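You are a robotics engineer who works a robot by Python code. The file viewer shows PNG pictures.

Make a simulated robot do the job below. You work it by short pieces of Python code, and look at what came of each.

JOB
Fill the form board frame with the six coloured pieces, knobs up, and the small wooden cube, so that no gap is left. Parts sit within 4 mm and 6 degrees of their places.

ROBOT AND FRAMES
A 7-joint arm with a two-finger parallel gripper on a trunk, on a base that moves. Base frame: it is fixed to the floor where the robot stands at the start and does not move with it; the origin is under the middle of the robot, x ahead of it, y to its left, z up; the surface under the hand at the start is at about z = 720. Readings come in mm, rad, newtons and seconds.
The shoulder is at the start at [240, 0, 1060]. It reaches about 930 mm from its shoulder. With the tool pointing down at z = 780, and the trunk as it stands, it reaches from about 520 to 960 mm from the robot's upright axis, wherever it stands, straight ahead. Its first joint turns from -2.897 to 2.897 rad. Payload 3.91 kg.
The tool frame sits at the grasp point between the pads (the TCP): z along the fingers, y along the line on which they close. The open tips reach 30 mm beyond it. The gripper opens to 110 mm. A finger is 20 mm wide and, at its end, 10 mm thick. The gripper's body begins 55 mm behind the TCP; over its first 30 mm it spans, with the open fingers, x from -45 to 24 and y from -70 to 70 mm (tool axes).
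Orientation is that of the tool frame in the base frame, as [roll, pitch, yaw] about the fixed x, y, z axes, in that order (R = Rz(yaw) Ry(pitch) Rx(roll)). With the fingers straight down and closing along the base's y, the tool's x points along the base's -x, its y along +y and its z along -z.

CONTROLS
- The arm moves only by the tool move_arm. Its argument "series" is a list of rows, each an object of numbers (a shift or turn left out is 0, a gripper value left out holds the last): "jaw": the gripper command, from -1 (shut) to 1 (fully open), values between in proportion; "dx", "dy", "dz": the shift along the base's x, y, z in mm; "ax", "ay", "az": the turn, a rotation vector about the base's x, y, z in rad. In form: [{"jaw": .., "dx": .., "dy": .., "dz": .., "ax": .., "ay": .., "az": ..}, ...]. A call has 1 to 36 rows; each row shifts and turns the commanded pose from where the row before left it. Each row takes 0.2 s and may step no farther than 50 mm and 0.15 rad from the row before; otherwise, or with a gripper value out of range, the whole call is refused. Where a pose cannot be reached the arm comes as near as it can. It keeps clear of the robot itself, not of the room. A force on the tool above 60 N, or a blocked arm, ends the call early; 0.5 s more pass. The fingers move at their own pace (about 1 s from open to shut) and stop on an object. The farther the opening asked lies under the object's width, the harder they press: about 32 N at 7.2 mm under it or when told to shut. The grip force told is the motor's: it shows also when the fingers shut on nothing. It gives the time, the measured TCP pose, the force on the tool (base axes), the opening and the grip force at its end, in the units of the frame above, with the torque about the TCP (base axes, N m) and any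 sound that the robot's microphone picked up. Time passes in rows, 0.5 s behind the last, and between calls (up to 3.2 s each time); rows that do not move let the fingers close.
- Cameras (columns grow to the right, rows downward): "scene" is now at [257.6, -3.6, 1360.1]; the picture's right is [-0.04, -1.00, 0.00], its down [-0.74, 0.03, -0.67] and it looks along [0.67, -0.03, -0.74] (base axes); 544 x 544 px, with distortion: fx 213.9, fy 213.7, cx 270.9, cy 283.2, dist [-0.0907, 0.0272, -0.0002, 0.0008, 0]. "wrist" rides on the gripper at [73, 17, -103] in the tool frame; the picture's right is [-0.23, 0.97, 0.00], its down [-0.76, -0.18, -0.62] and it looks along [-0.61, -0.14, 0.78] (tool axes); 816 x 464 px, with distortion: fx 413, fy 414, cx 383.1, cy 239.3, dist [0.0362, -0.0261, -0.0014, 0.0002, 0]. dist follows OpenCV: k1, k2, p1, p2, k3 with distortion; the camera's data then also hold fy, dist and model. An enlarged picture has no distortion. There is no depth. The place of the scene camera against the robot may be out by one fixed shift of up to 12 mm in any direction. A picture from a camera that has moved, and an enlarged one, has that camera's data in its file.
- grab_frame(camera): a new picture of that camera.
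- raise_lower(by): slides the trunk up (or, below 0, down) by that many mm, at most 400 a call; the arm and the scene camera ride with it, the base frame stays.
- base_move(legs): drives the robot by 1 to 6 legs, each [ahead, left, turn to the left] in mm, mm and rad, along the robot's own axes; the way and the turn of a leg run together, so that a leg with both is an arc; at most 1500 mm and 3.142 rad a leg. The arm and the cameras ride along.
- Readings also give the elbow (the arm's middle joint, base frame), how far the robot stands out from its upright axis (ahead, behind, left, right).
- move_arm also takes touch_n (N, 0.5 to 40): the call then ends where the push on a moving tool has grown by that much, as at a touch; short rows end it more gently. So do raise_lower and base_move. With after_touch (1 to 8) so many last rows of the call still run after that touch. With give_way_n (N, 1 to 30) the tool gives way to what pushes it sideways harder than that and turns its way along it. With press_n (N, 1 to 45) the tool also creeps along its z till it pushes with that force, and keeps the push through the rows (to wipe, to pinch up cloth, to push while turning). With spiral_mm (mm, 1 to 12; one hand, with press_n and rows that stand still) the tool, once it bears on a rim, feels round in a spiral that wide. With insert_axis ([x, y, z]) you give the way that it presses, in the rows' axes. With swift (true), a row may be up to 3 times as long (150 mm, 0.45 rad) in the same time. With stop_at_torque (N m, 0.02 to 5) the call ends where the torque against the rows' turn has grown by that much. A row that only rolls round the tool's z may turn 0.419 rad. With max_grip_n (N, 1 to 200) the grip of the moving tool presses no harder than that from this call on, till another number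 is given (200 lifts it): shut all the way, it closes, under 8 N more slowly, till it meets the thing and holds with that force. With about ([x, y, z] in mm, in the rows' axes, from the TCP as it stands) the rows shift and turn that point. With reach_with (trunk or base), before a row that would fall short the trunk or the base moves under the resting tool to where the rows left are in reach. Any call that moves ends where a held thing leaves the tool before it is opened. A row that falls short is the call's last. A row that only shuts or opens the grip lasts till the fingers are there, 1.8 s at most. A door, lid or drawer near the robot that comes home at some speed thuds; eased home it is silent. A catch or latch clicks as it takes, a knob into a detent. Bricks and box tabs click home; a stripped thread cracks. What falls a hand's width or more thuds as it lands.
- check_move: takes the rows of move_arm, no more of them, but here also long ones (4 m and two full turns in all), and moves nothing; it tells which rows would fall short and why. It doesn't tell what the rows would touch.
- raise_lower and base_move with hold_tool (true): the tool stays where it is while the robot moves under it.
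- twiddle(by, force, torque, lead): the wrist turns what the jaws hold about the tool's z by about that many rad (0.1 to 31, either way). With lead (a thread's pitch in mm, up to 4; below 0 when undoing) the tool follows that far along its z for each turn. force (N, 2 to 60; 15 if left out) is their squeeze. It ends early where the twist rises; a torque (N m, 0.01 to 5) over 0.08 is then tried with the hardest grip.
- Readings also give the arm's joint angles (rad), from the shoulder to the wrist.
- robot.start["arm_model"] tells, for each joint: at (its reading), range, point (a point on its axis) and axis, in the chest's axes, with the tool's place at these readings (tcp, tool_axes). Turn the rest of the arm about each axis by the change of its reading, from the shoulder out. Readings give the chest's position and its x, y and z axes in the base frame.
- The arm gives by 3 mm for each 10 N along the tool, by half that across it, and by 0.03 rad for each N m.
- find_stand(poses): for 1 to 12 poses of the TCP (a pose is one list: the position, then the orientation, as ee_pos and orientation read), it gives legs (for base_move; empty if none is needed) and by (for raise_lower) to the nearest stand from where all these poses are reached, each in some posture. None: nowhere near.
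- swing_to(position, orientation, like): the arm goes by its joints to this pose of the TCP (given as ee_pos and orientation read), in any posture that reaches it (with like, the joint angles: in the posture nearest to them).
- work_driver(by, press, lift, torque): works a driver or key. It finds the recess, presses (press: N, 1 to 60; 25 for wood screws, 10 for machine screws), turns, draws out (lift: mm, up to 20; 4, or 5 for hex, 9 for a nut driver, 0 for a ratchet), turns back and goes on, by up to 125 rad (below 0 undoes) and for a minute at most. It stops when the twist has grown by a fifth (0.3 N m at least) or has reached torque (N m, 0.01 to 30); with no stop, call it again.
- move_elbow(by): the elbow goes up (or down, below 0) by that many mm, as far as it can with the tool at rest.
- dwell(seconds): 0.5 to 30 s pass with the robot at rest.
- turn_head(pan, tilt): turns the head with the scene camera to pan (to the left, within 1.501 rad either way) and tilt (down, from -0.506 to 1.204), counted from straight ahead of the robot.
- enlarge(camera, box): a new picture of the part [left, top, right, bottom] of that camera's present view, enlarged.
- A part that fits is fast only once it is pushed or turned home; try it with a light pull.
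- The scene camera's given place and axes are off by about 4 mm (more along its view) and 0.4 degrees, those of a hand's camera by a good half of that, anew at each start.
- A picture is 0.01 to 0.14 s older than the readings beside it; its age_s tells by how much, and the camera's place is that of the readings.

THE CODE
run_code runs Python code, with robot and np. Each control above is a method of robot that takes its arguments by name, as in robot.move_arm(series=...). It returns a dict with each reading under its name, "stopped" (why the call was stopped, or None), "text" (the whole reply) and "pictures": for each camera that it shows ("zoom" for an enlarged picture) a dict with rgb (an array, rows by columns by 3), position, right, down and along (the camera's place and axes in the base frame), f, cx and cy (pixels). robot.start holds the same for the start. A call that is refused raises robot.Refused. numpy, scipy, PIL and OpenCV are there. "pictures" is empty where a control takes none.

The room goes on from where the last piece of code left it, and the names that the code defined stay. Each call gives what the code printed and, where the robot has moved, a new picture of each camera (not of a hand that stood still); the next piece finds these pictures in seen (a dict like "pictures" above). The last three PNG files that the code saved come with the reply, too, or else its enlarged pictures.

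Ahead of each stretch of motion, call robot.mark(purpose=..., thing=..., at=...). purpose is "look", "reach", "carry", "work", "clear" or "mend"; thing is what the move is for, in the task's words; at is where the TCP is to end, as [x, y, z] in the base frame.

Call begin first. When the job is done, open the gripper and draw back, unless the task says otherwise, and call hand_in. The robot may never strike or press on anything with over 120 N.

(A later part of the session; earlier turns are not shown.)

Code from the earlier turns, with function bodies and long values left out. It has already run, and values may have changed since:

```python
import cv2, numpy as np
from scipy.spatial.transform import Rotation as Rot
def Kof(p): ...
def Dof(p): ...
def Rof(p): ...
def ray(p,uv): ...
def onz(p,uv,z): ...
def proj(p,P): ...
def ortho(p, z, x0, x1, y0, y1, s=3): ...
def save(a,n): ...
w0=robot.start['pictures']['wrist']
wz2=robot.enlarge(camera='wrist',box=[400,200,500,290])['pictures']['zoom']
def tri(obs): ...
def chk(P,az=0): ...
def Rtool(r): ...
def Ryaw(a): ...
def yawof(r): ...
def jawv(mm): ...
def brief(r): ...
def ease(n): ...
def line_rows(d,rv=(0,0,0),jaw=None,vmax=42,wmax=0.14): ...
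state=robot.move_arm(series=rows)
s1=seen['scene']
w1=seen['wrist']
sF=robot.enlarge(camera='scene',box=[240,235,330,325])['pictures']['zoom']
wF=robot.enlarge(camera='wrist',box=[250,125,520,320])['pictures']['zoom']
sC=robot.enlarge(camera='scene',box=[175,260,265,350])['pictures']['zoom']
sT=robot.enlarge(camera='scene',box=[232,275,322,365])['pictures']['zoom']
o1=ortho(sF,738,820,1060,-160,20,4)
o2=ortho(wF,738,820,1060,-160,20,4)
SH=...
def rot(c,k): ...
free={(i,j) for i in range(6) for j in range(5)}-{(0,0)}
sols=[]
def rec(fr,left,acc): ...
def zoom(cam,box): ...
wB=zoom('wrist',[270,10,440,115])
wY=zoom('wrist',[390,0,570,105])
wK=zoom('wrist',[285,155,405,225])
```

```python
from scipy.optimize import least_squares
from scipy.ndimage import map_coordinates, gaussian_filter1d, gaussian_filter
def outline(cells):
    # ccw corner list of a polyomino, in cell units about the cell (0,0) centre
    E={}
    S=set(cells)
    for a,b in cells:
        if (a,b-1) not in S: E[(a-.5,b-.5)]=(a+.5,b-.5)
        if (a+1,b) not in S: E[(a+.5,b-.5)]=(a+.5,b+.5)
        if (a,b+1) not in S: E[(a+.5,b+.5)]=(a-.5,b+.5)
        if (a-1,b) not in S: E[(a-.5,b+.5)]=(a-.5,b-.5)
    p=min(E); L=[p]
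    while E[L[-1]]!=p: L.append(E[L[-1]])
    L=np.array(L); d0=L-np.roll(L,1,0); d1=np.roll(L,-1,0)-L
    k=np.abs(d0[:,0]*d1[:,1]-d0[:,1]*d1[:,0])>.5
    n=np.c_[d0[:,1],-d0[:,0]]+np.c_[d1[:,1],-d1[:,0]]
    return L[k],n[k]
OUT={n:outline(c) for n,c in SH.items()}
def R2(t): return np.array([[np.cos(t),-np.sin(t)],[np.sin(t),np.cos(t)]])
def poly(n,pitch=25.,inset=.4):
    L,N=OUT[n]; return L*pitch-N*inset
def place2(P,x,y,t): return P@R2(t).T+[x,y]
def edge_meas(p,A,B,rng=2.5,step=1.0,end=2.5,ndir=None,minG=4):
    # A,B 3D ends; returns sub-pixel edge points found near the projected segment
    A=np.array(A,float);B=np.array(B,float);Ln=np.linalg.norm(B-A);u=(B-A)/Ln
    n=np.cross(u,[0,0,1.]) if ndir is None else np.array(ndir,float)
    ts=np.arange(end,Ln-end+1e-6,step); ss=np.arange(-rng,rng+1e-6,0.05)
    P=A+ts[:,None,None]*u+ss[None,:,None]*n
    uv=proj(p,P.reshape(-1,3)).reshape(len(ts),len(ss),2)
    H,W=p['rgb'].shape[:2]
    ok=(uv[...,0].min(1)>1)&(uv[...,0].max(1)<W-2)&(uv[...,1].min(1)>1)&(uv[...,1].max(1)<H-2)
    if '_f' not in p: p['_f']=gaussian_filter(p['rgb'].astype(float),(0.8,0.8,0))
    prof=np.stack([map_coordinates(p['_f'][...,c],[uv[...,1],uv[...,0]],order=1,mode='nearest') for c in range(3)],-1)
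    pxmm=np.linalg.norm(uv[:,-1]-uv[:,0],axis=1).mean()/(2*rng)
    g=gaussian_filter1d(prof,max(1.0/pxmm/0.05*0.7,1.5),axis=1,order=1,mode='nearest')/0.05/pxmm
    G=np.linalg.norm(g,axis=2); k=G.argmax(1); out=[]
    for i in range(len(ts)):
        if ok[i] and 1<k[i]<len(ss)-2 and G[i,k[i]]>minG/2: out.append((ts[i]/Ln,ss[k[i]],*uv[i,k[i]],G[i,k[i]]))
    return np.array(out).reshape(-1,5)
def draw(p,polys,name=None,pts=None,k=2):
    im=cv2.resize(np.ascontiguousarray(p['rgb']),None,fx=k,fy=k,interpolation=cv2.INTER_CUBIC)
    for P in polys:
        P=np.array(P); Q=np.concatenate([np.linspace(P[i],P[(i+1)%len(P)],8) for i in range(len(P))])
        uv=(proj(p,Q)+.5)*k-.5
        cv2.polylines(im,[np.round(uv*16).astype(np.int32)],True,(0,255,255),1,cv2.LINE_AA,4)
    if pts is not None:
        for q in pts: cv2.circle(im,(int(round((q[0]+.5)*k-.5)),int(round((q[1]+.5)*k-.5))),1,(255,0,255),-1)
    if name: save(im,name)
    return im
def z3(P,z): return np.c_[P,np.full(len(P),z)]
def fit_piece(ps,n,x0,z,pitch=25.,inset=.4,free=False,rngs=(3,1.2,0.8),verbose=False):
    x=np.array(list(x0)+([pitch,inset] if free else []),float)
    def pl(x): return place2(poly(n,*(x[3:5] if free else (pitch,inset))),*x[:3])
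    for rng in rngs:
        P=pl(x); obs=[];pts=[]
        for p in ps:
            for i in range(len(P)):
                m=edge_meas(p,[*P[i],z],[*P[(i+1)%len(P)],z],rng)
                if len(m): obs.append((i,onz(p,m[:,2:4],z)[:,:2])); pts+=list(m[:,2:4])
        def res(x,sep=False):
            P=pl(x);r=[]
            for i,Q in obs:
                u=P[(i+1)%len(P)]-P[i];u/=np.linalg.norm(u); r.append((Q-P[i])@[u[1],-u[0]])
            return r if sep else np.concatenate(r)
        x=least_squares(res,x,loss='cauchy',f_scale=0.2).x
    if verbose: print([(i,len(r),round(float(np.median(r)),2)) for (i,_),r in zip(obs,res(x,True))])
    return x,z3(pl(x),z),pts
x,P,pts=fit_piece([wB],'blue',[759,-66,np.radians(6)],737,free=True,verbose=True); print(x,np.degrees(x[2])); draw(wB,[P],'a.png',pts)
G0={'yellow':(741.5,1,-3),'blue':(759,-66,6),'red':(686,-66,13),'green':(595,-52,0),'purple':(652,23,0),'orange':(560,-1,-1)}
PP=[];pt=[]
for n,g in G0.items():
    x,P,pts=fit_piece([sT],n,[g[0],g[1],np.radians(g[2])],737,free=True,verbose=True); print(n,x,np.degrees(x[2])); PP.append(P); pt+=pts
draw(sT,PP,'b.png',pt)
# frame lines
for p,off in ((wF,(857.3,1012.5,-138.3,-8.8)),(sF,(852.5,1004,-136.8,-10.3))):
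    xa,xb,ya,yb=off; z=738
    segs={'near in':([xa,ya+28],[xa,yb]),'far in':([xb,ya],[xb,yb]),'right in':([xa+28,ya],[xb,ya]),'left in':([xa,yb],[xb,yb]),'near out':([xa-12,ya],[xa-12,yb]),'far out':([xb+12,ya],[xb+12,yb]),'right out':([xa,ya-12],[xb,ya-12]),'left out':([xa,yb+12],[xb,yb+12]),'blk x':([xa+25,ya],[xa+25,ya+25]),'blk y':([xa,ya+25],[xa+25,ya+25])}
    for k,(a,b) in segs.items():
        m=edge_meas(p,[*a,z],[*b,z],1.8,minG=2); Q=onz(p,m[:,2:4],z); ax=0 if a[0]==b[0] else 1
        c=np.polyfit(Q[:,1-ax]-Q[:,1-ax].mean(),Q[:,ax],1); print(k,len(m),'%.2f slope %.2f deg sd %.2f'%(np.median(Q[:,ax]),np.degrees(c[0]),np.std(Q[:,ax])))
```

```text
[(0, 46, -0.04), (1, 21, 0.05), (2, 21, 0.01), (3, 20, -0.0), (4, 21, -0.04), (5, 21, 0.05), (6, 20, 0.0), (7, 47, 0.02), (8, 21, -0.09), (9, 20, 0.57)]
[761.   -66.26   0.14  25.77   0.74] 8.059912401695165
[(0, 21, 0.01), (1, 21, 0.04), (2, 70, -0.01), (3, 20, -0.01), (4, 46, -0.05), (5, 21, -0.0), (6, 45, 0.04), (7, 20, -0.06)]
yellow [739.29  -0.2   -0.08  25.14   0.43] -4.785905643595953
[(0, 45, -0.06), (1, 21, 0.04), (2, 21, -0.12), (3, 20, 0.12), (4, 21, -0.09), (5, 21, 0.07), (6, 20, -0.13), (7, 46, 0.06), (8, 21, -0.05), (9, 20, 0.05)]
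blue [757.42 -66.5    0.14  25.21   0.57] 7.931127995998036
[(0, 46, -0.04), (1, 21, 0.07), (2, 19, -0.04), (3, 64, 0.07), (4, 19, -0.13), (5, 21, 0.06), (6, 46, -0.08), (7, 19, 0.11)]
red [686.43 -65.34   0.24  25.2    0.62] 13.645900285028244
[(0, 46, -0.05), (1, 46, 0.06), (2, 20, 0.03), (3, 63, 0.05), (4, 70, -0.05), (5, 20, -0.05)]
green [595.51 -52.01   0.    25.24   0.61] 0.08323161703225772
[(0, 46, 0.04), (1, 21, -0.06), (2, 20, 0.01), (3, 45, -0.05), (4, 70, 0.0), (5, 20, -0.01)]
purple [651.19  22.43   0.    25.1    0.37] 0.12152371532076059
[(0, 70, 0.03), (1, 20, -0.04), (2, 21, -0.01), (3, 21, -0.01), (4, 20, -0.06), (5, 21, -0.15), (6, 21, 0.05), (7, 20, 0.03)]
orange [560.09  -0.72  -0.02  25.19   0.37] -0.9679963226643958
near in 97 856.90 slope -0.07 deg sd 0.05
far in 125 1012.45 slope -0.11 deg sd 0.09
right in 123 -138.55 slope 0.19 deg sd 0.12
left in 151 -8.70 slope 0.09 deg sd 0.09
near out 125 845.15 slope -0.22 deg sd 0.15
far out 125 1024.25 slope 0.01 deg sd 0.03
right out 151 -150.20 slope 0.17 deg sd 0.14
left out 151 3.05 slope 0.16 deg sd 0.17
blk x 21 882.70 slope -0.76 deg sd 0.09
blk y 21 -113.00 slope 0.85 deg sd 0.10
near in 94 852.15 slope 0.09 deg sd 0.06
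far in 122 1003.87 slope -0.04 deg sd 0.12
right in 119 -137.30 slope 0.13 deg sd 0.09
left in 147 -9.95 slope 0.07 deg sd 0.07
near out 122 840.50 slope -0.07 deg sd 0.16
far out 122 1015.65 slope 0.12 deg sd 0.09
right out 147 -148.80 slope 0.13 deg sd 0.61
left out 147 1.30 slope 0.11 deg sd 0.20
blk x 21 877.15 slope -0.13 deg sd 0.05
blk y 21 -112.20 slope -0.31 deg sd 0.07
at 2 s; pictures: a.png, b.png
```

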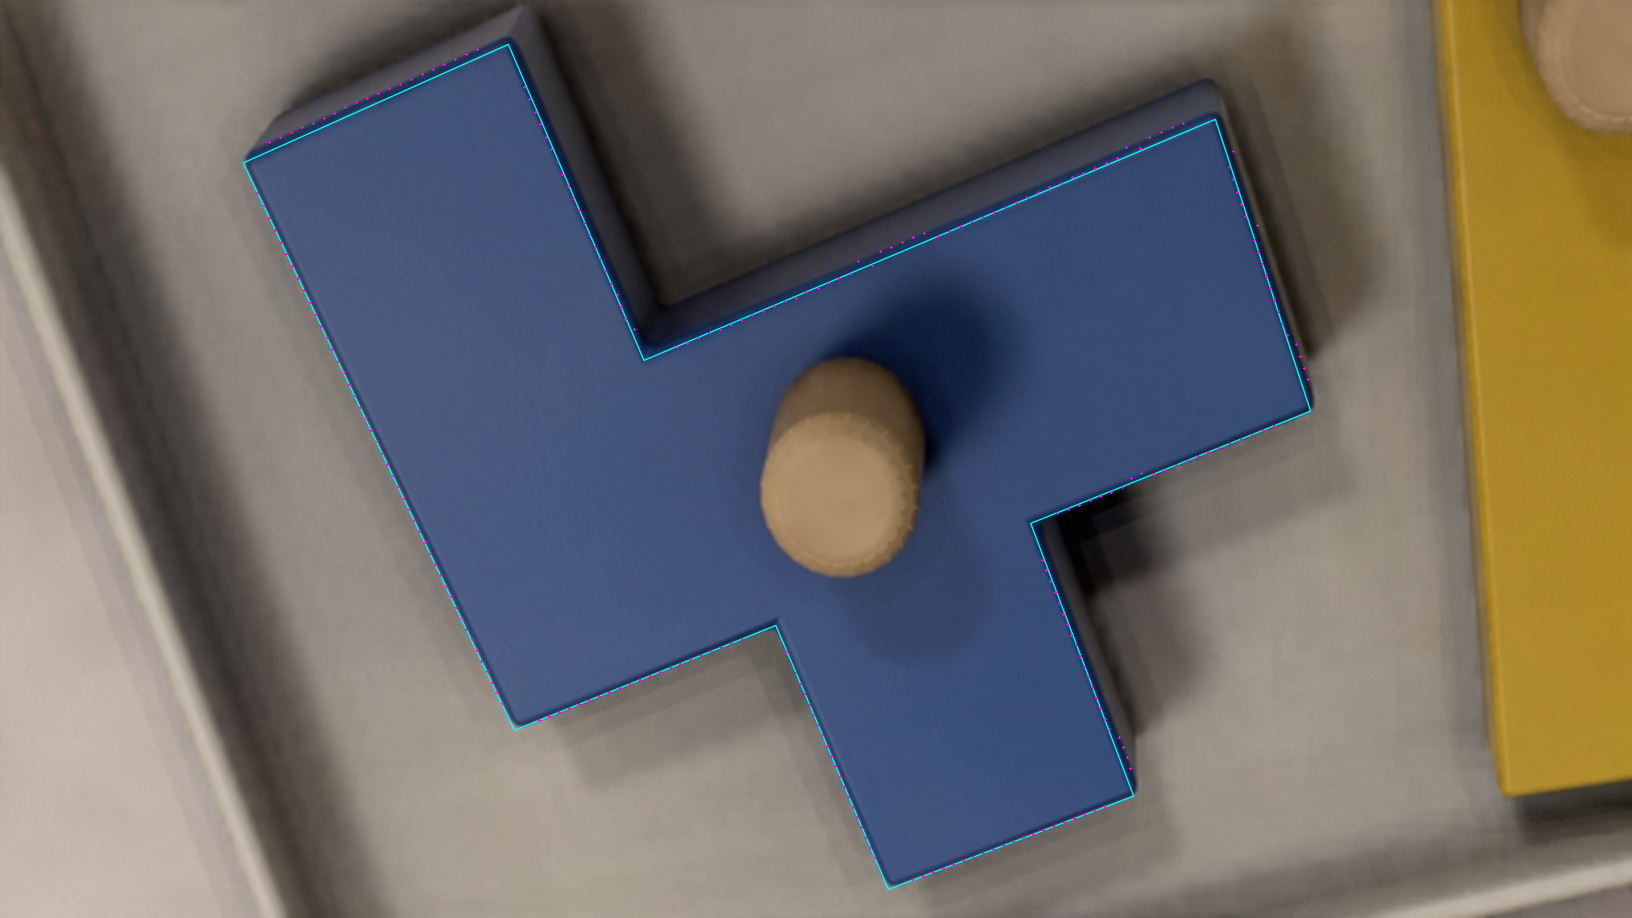

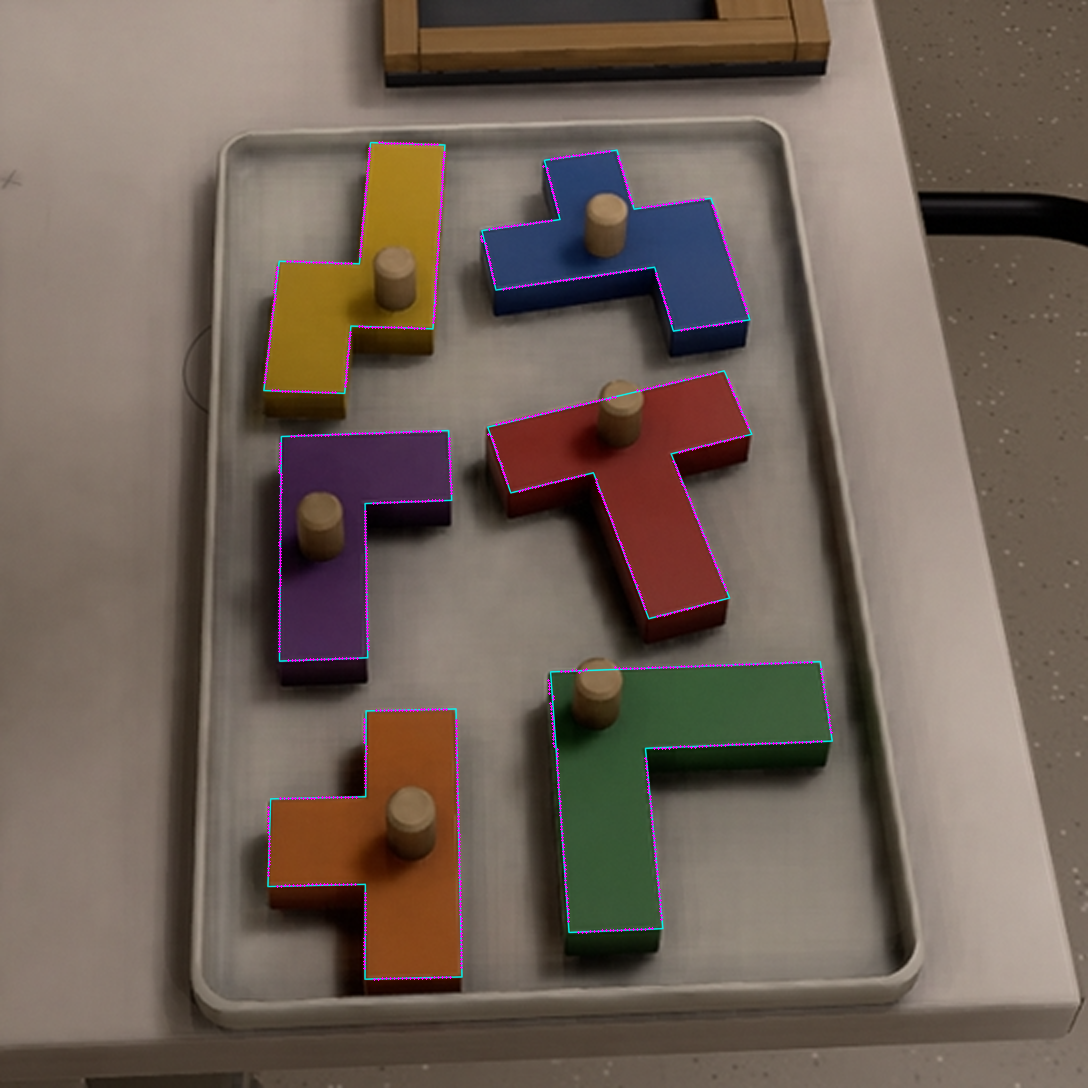

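```python
def toolpts(r,P): return Rtool(r).apply(np.array(P,float))+r['ee_pos']
st1=dict(state)
fR=zoom('wrist',[510,95,650,200]); fL=zoom('wrist',[140,165,280,270])
for p,sg,n in ((fR,1,'a.png'),(fL,-1,'b.png')):
    draw(p,[toolpts(st1,[[10,55*sg,30],[-10,55*sg,30],[-10,55*sg,-20],[10,55*sg,-20]]),toolpts(st1,[[10,55*sg,30],[-10,55*sg,30],[-10,65*sg,30],[10,65*sg,30]])],n,k=1)
for r,p in ((robot.start,w0),(st1,w1)):
    print(Rtool(r).inv().apply(p['position']-np.array(r['ee_pos'])), np.round(Rtool(r).inv().apply(p['along']),4).tolist())
print(tri([(s1,(358,292)),(w0,(15,320))]))
```

```text
[  73.72   17.75 -104.25] [-0.6065, -0.1424, 0.7821]
[  73.53   16.46 -103.54] [-0.6052, -0.1404, 0.7836]
(array([ 719.75, -339.19,  763.32]), [15.8, 15.8])
at 2 s; pictures: a.png, b.png
```

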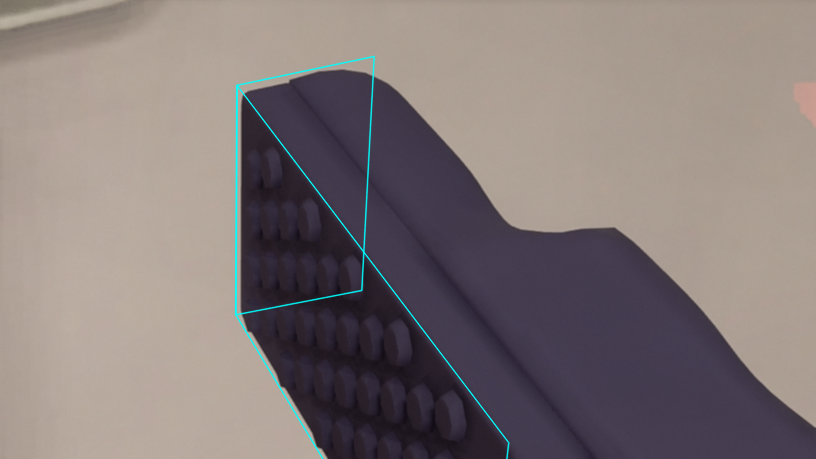

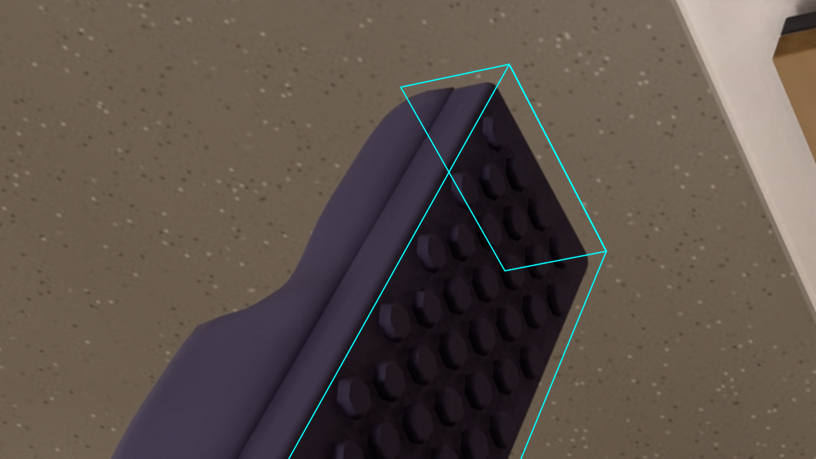

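```python
cur=np.array(state['ee_pos'])
def chk(P,az=0):
    d=np.array(P)-cur
    return robot.check_move(series=[dict(dx=d[0],dy=d[1],dz=d[2],az=az)])['text'][:150]
for st in [(120,-200,0),(120,-230,0)]:
    print(st)
    for n,P,az in [('orange',(560,0,768),3.13),('orange h',(560,0,830),3.13),('green',(596,-52,768),1.57),('green h',(596,-52,830),1.57),('red',(686,-65,768),3.38),('redslot',(996,-100,770),3.14),('redslot h',(996,-100,830),3.14),('cubeslot',(996,-48,770),0),('yslot',(945,-48,770),3.14),('cube',(732,171,760),-.2)]:
        print('  ',n,chk(np.array(P)-st,az))
```

```text
(120, -200, 0)
   orange every row is in reach
   orange h every row is in reach
   green every row is in reach
   green h every row is in reach
   red every row is in reach
   redslot every row is in reach
   redslot h every row is in reach
   cubeslot every row is in reach
   yslot every row is in reach
   cube every row is in reach
(120, -230, 0)
   orange every row is in reach
   orange h every row is in reach
   green every row is in reach
   green h every row is in reach
   red every row is in reach
   redslot every row is in reach
   redslot h every row is in reach
   cubeslot every row is in reach
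   yslot every row is in reach
   cube every row is in reach
at 2 s; pictures: scene, wrist
```

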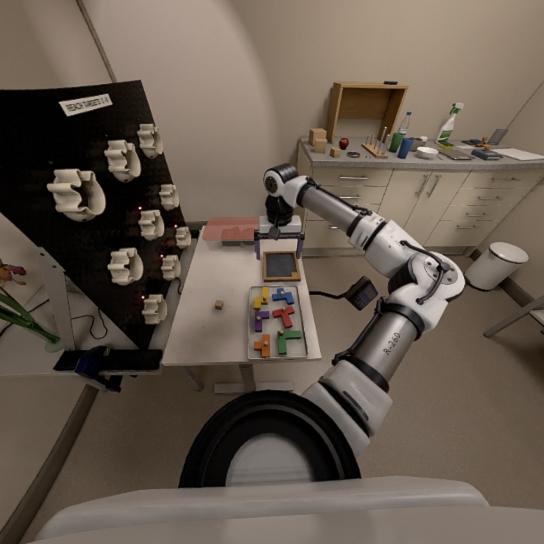

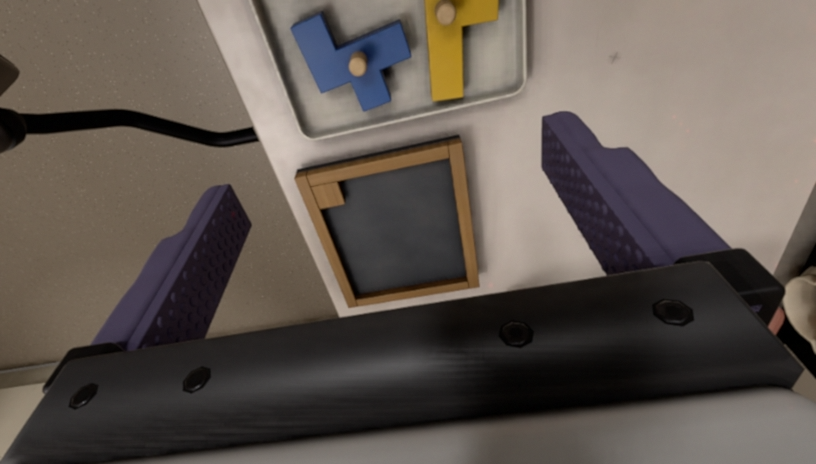

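```python
robot.mark(purpose='reach',thing='blue piece',at=[750,-45,965])
state=robot.base_move(legs=[[123,-213,0]],hold_tool=True); brief(state); print(state['text'])
```

```text
t 7.6 pos [749.4, -39.0, 966.8] yaw 0.49 deg ori [3.141, -0.001, -3.133] F [0.9, 0.7, -0.5] T [0.0, 0.0, -0.04] gap 110.0 grip 0.1 stop None
   q [0.634, 1.744, -1.374, 2.04, 1.815, -1.667, 1.436] elbow [668.6, -390.9, 1130.2] base [125.3, -212.5, 0.009] trunk [-576.0, 107.0]
time_s: 7.6
ee_pos: [749.4, -39.0, 966.8]
orientation: [3.141, -0.001, -3.133]
contact_force: [0.9, 0.7, -0.5]
wrist_torque: [0.0, 0.0, -0.04]
finger_gap: 110.0
gripper_force: 0.1
joint angles: [0.634, 1.744, -1.374, 2.04, 1.815, -1.667, 1.436]
elbow: [668.6, -390.9, 1130.2]
trunk travel left (down, up): [-576.0, 107.0]
robot x, y, heading: [125.3, -212.5, 0.009]
stands out: [673.0, 340.0, 340.0, 340.0]
chest position: [264.7, -210.7, 1060.2]
chest axes: [[1.0, 0.0087, -0.0002], [-0.0087, 1.0, 0.0001], [0.0002, -0.0001, 1.0]]
head pan, tilt: [-0.04, 0.838]
at 8 s; pictures: scene, wrist
```

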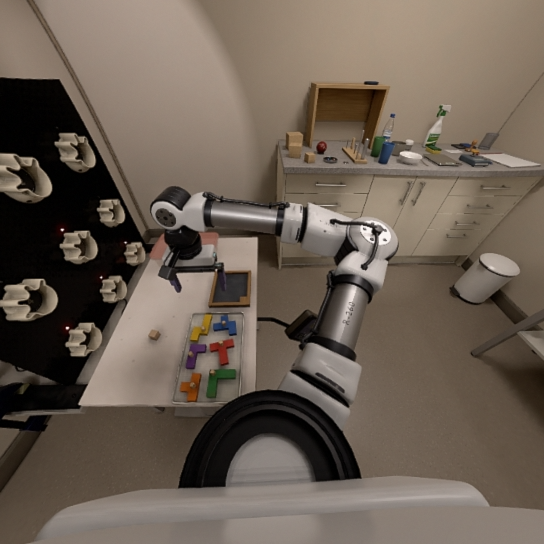

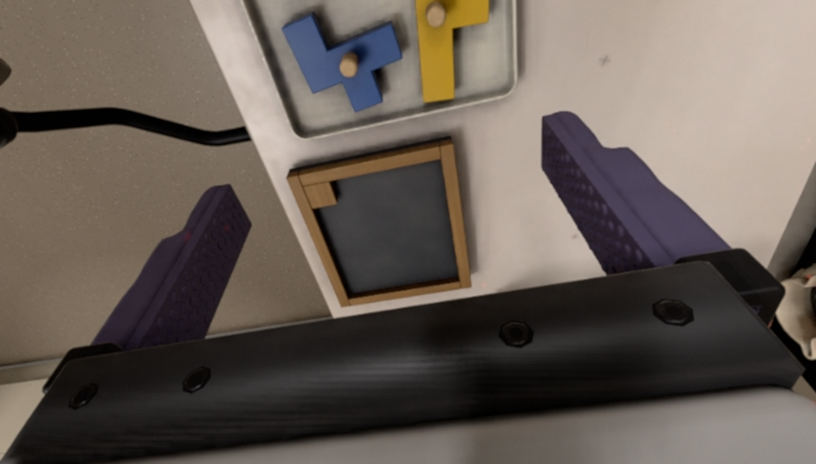

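```python
s2=seen['scene']; w2=seen['wrist']; st2=dict(state)
def zoom_on(cam,p,P,m=6):
    uv=proj(p,P); H,W=p['rgb'].shape[:2]
    return zoom(cam,[max(0,uv[:,0].min()-m),max(0,uv[:,1].min()-m),min(W,uv[:,0].max()+m),min(H,uv[:,1].max()+m)])
wF2=zoom('wrist',[245,125,515,320]); wB2=zoom('wrist',[260,5,430,118])
sF2=zoom('scene',[180,255,270,345]); sT2=zoom('scene',[160,310,256,406]); sC2=zoom('scene',[110,290,200,380])
x,P,pts=fit_piece([wB2],'blue',[761,-66,np.radians(8)],737,free=True,verbose=True); print(x,np.degrees(x[2]))
for n,g in G0.items():
    x,P,pts=fit_piece([sT2],n,[g[0],g[1],np.radians(g[2])],737,free=True,rngs=(6,4,3,1.2,.8)); print(n,x,np.degrees(x[2]))
print(Rtool(st2).inv().apply(w2['position']-np.array(st2['ee_pos'])))
save(np.hstack([sF2['rgb'],sT2['rgb'],sC2['rgb']]),'a.png')
o1=ortho(sF2,738,820,1060,-160,20,3); o2=ortho(wF2,738,820,1060,-160,20,3)
save(np.hstack([o1,o2]),'o.png')
save(np.hstack([ortho(p,745,690,780,130,220,5) for p in (sC,sC2,wz2)]),'c.png')
```

```text
[(0, 46, -0.04), (1, 21, 0.05), (2, 21, -0.0), (3, 20, 0.01), (4, 21, -0.04), (5, 21, 0.05), (6, 20, 0.01), (7, 47, 0.11), (8, 21, -0.05), (9, 20, 0.56)]
[761.46 -67.21   0.14  25.87   0.75] 7.96116662608943
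yellow [741.36  -2.53  -0.08  25.29   0.48] -4.834195871297304
blue [759.74 -69.11   0.14  25.46   0.41] 8.132595869333352
red [688.49 -67.81   0.24  25.29   0.41] 13.677140965085652
green [595.45 -55.7   -0.01  24.5   -1.9 ] -0.48357945348961945
purple [653.05  20.72  -0.    25.28   0.43] -0.0639784617029479
orange [561.71  -2.66  -0.02  25.41   0.51] -0.9360652712520706
[  72.45   17.98 -104.42]
at 8 s; pictures: a.png, o.png, c.png
```

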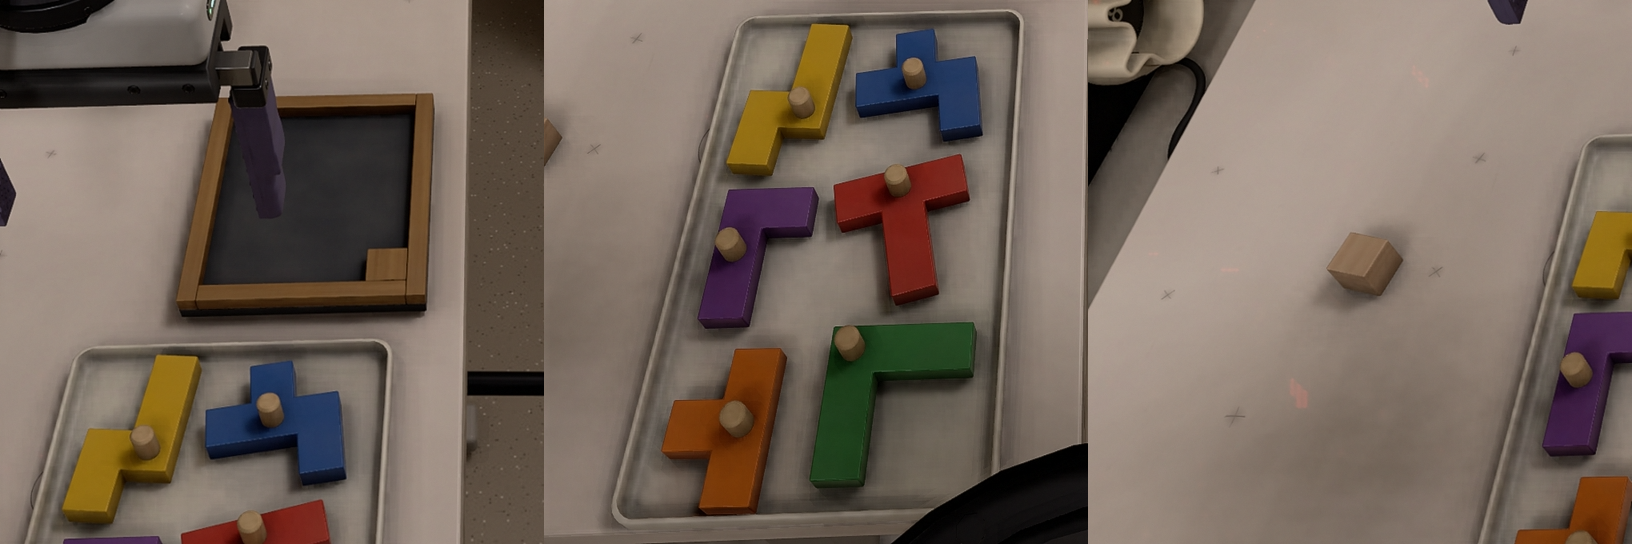

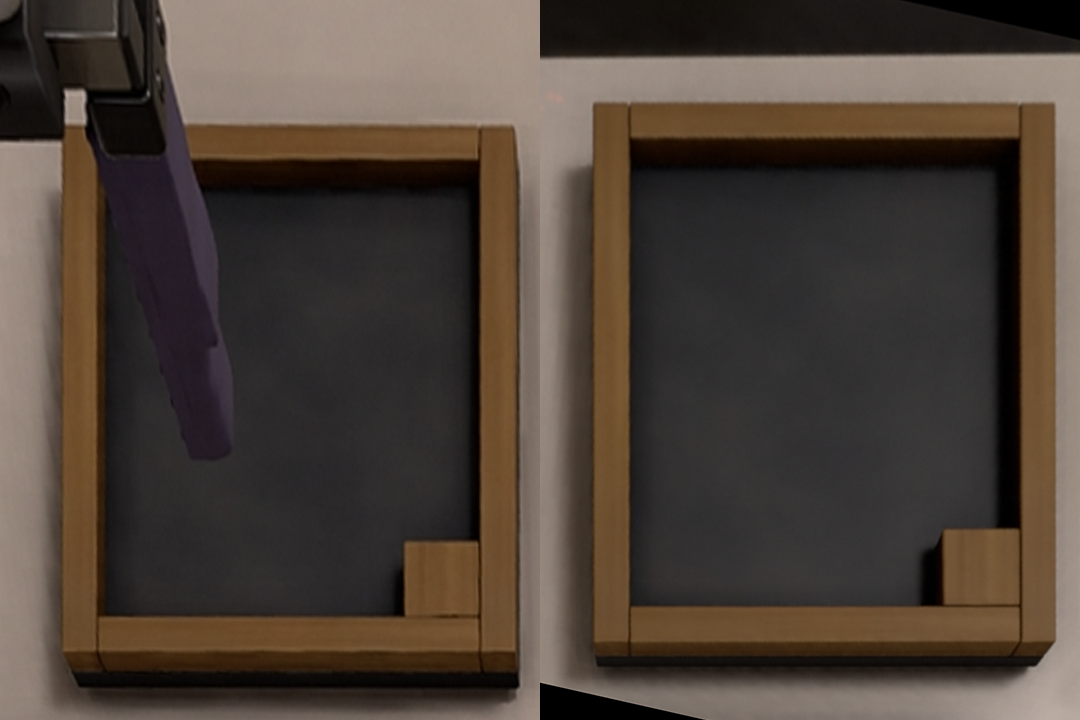

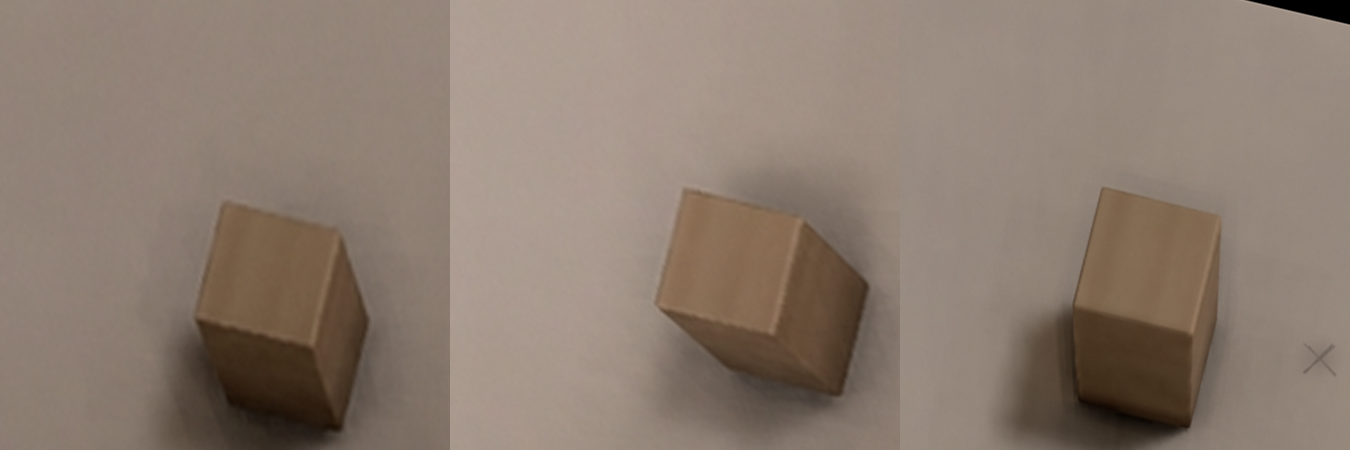

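```python
def go(P,yaw_deg=None,jaw=None,vmax=42,**kw):
    global state
    d=np.array(P,float)-np.array(state['ee_pos'])
    rv=np.zeros(3) if yaw_deg is None else (Ryaw(np.radians(yaw_deg))*Rtool(state).inv()).as_rotvec()
    rows=line_rows(d,rv,None if jaw is None else jawv(jaw),vmax)
    state=robot.move_arm(series=rows,**kw); brief(state); return state
robot.mark(purpose='reach',thing='blue piece',at=[760,-67,770])
go([760,-67,805],8,36);
```

```text
t 9.2 pos [761.3, -64.5, 804.6] yaw 8.00 deg ori [-3.14, 0.002, -3.002] F [-0.8, -0.2, -1.2] T [0.0, -0.02, -0.01] gap 35.9 grip 0.0 stop None
   q [0.696, 1.564, -1.676, 2.082, 1.511, -1.485, 1.257] elbow [663.0, -410.5, 1044.5] base [125.2, -212.4, 0.009] trunk [-576.0, 107.0]
at 9 s; pictures: scene, wrist
```

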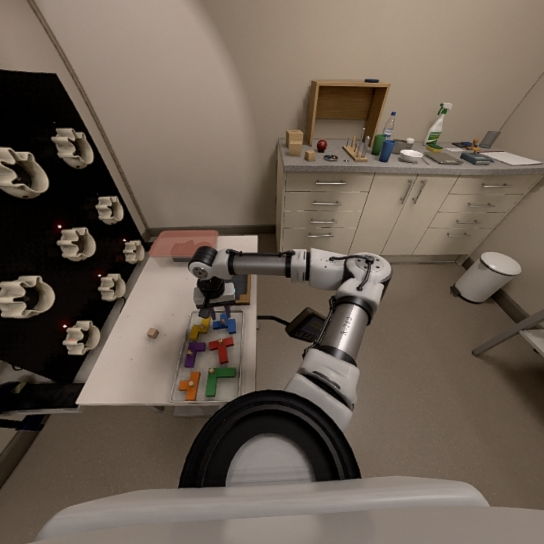

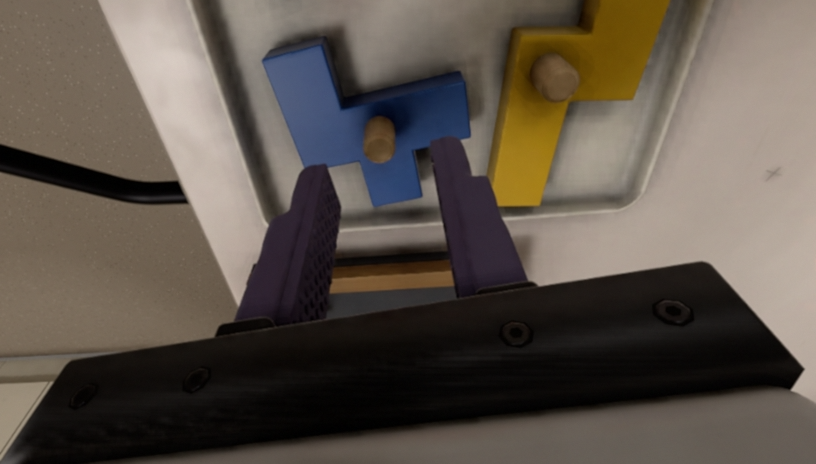

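```python
s3=seen['scene']; w3=seen['wrist']; st3=dict(state)
wB3=zoom('wrist',[240,25,500,215]); wY3=zoom('wrist',[430,0,730,215])
print(Rtool(st3).inv().apply(w3['position']-np.array(st3['ee_pos'])))
for z in (735,737,739,741,743):
    print(z)
    for p in (wB,wB2,wB3):
        x,P,pts=fit_piece([p],'blue',[761-(z-737)*.3,-66.5,np.radians(8)],z,pitch=25.6,free=True,rngs=(3,2,1.2,.8)); print('  ',x,np.degrees(x[2]))
x,P,pts=fit_piece([wB3],'blue',[761,-66.5,np.radians(8)],737,pitch=25.6,free=True,rngs=(3,2,1.2,.8),verbose=True)
draw(wB3,[P,P-[0,0,14]],'a.png',pts)
save(wY3['rgb'],'b.png')
```

```text
[  73.14   19.03 -102.68]
735
   [761.5  -66.49   0.14  25.93   0.75] 8.066436697940587
   [761.98 -67.48   0.14  26.02   0.76] 7.962249103909538
   [761.78 -64.38   0.14  26.15   0.44] 7.997478858700412
737
   [761.   -66.26   0.14  25.78   0.74] 8.06337122378773
   [761.46 -67.21   0.14  25.87   0.75] 7.964120984151962
   [760.9  -64.28   0.14  25.86   0.44] 7.991372032829912
739
   [760.49 -66.03   0.14  25.63   0.74] 8.050431126869332
   [760.95 -66.93   0.14  25.72   0.75] 7.956602034378131
   [760.02 -64.18   0.14  25.55   0.44] 8.001525837603015
741
   [759.99 -65.8    0.14  25.48   0.74] 8.046687131479715
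   [760.44 -66.66   0.14  25.57   0.75] 7.956276035786616
   [759.14 -64.08   0.14  25.25   0.43] 8.003573977351675
743
   [759.49 -65.58   0.14  25.31   0.73] 8.066437826243048
   [759.94 -66.39   0.14  25.41   0.74] 7.958276892445566
   [758.25 -63.98   0.14  24.95   0.43] 7.997288663214221
[(0, 46, -0.05), (1, 14, 0.01), (2, 21, 0.05), (3, 20, 0.0), (4, 21, -0.04), (5, 9, 0.11), (6, 20, -0.0), (7, 47, 0.01), (8, 21, -0.59), (9, 20, 0.04)]
at 9 s; pictures: a.png, b.png
```

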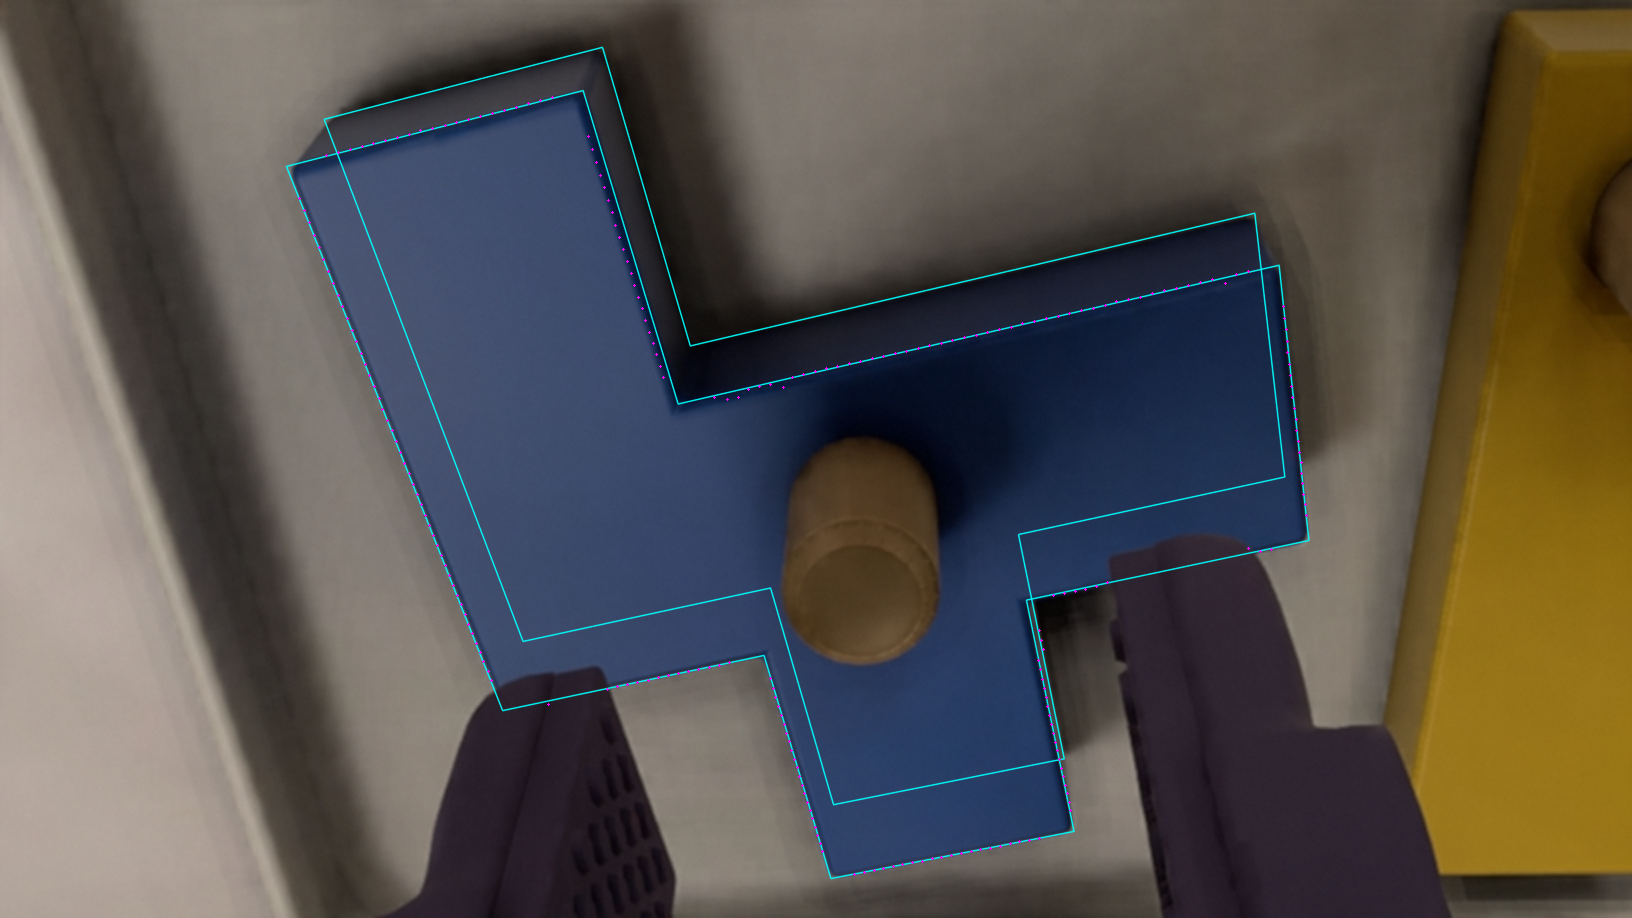

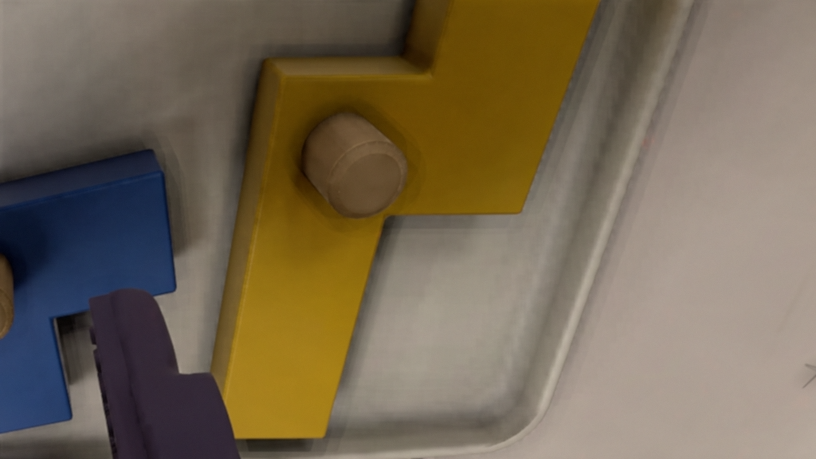

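```python
pairs=[(robot.start,w0),(st1,w1),(st2,w2),(st3,w3)]
Rs=Rot.from_matrix([Rtool(r).inv().as_matrix()@Rof(p) for r,p in pairs]); RCT=Rs.mean()
print(np.round(RCT.as_matrix().T,4).tolist(), np.degrees((Rs*RCT.inv()).as_rotvec()))
CT=np.array([73.2,17.2,-103.5])
F=np.diag([-1.,1,-1])
def toH(p):
    q={k:v for k,v in p.items() if k not in('position','right','down','along')}
    M=F@RCT.as_matrix(); q.update(position=F@CT,right=M[:,0],down=M[:,1],along=M[:,2]); return q
g3=zoom('wrist',[280,125,480,240]); 
im=draw(toH(g3),[np.array([[10,s*18,-30],[-10,s*18,-30],[-10,s*18,20],[10,s*18,20]]) for s in (1,-1)],'a.png')
for p,uvs,y in ((fR,[(242,92),(241,316)],55),(fL,[(495,83),(588,263)],-55)):
    print(onz(toH(p),uvs,-30))
for z in (-66,-67,-68,-69):
    x,P,pts=fit_piece([toH(wB3)],'blue',[0,-1,0],z,pitch=25.8,free=True,rngs=(3,2,1.2,.8)); print(z,x,np.degrees(x[2]))
```

```text
[[-0.2265, 0.974, 0.0012], [-0.7622, -0.1764, -0.6228], [-0.6064, -0.142, 0.7823]] [[ 0.03 -0.01 -0.  ]
 [ 0.    0.12 -0.16]
 [ 0.02 -0.1   0.1 ]
 [-0.05 -0.01  0.06]]
[[ -8.57  56.01 -30.  ]
 [ 11.06  56.01 -30.  ]]
[[ -8.09 -56.45 -30.  ]
 [ 11.41 -56.72 -30.  ]]
-66 [-0.91 -1.45  0.   25.75  0.47] 0.08621248119155611
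-67 [-0.48 -1.56  0.   25.9   0.47] 0.08075074190196237
-68 [-0.06 -1.67  0.   26.05  0.46] 0.07688583098103938
-69 [ 0.37 -1.78  0.   26.2   0.47] 0.07658108614684925
at 9 s; pictures: a.png
```

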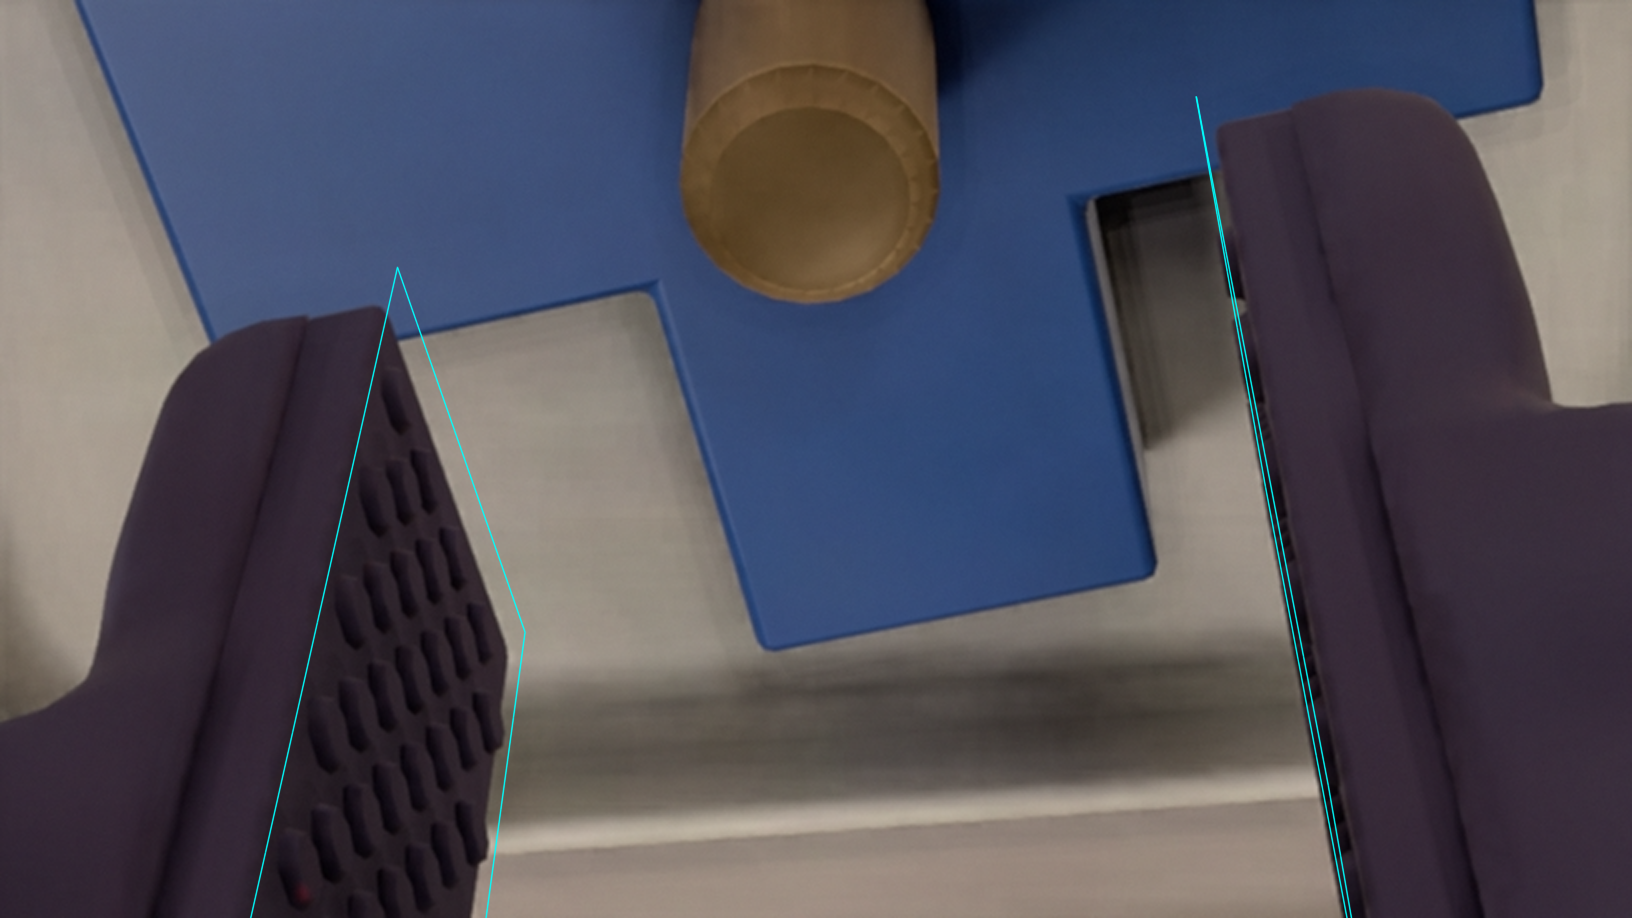

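```python
CMD=np.array([760.5,-65.8,804.8,np.radians(7.95)])
def seg_rows(d,vmax=42,wmax=0.148,nmin=1):
    d=np.array(d,float)
    for n in range(nmin,40):
        s=np.diff(ease(n))
        if s.max()*np.linalg.norm(d[:3])<=vmax and s.max()*abs(d[3])<=wmax: break
    return s[:,None]*d
def blend(segs):
    # segs: list of (array of steps, rows of overlap with what came before)
    A=np.zeros((0,4))
    for S,ov in segs:
        ov=min(ov,len(A),len(S)); 
        if ov: A[-ov:]+=S[:ov]
        A=np.vstack([A,S[ov:]])
    return A
def mkrows(A,jaws=None):
    rows=[dict(dx=float(a[0]),dy=float(a[1]),dz=float(a[2]),az=float(a[3])) for a in A]
    for i,j in (jaws or {}).items(): rows[i]['jaw']=float(np.clip(jawv(j),-1,1))
    return rows
def run(A,jaws=None,**kw):
    global state,CMD
    A=np.array(A,float).reshape(-1,4)
    state=robot.move_arm(series=mkrows(A,jaws),**kw); CMD=CMD+A.sum(0)
    brief(state); print('   CMD',CMD[:3],'%.2f'%np.degrees(CMD[3]),'rows',len(A))
    extra=[l for l in state['text'].split('\n') if l.split(':')[0] not in ('time_s','ee_pos','orientation','contact_force','wrist_torque','finger_gap','gripper_force','joint angles','elbow','trunk travel left (down, up)','robot x, y, heading','stands out','chest position','chest axes','head pan, tilt')]
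    print('  ',extra); return state
def H2B(dx,dy): return R2(CMD[3])@[dx,dy]
d=H2B(-1.2,-1.4)
A=blend([(seg_rows([d[0],d[1],-35.5,0],vmax=16),0),(np.zeros((2,4)),0)])
robot.mark(purpose='reach',thing='blue piece',at=(CMD[:3]+A.sum(0)[:3]).tolist())
run(A,{0:30,len(A)-1:0})
```

```text
t 11.3 pos [758.6, -67.6, 770.6] yaw 8.00 deg ori [-3.14, 0.002, -3.002] F [1.0, -0.1, -0.5] T [0.01, -0.05, 0.0] gap 11.6 grip 32.4 stop None
   q [0.7, 1.51, -1.754, 2.072, 1.428, -1.442, 1.257] elbow [661.8, -413.8, 1028.2] base [125.2, -212.4, 0.009] trunk [-572.0, 111.0]
   CMD [759.51 -67.35 769.3 ] 7.95 rows 6
   ['mean force: [-0.06, 0.03, 0.0]', "joints allow a turn about the tool's z of: [1.745, -4.189]"]
at 11 s; pictures: scene, wrist
```

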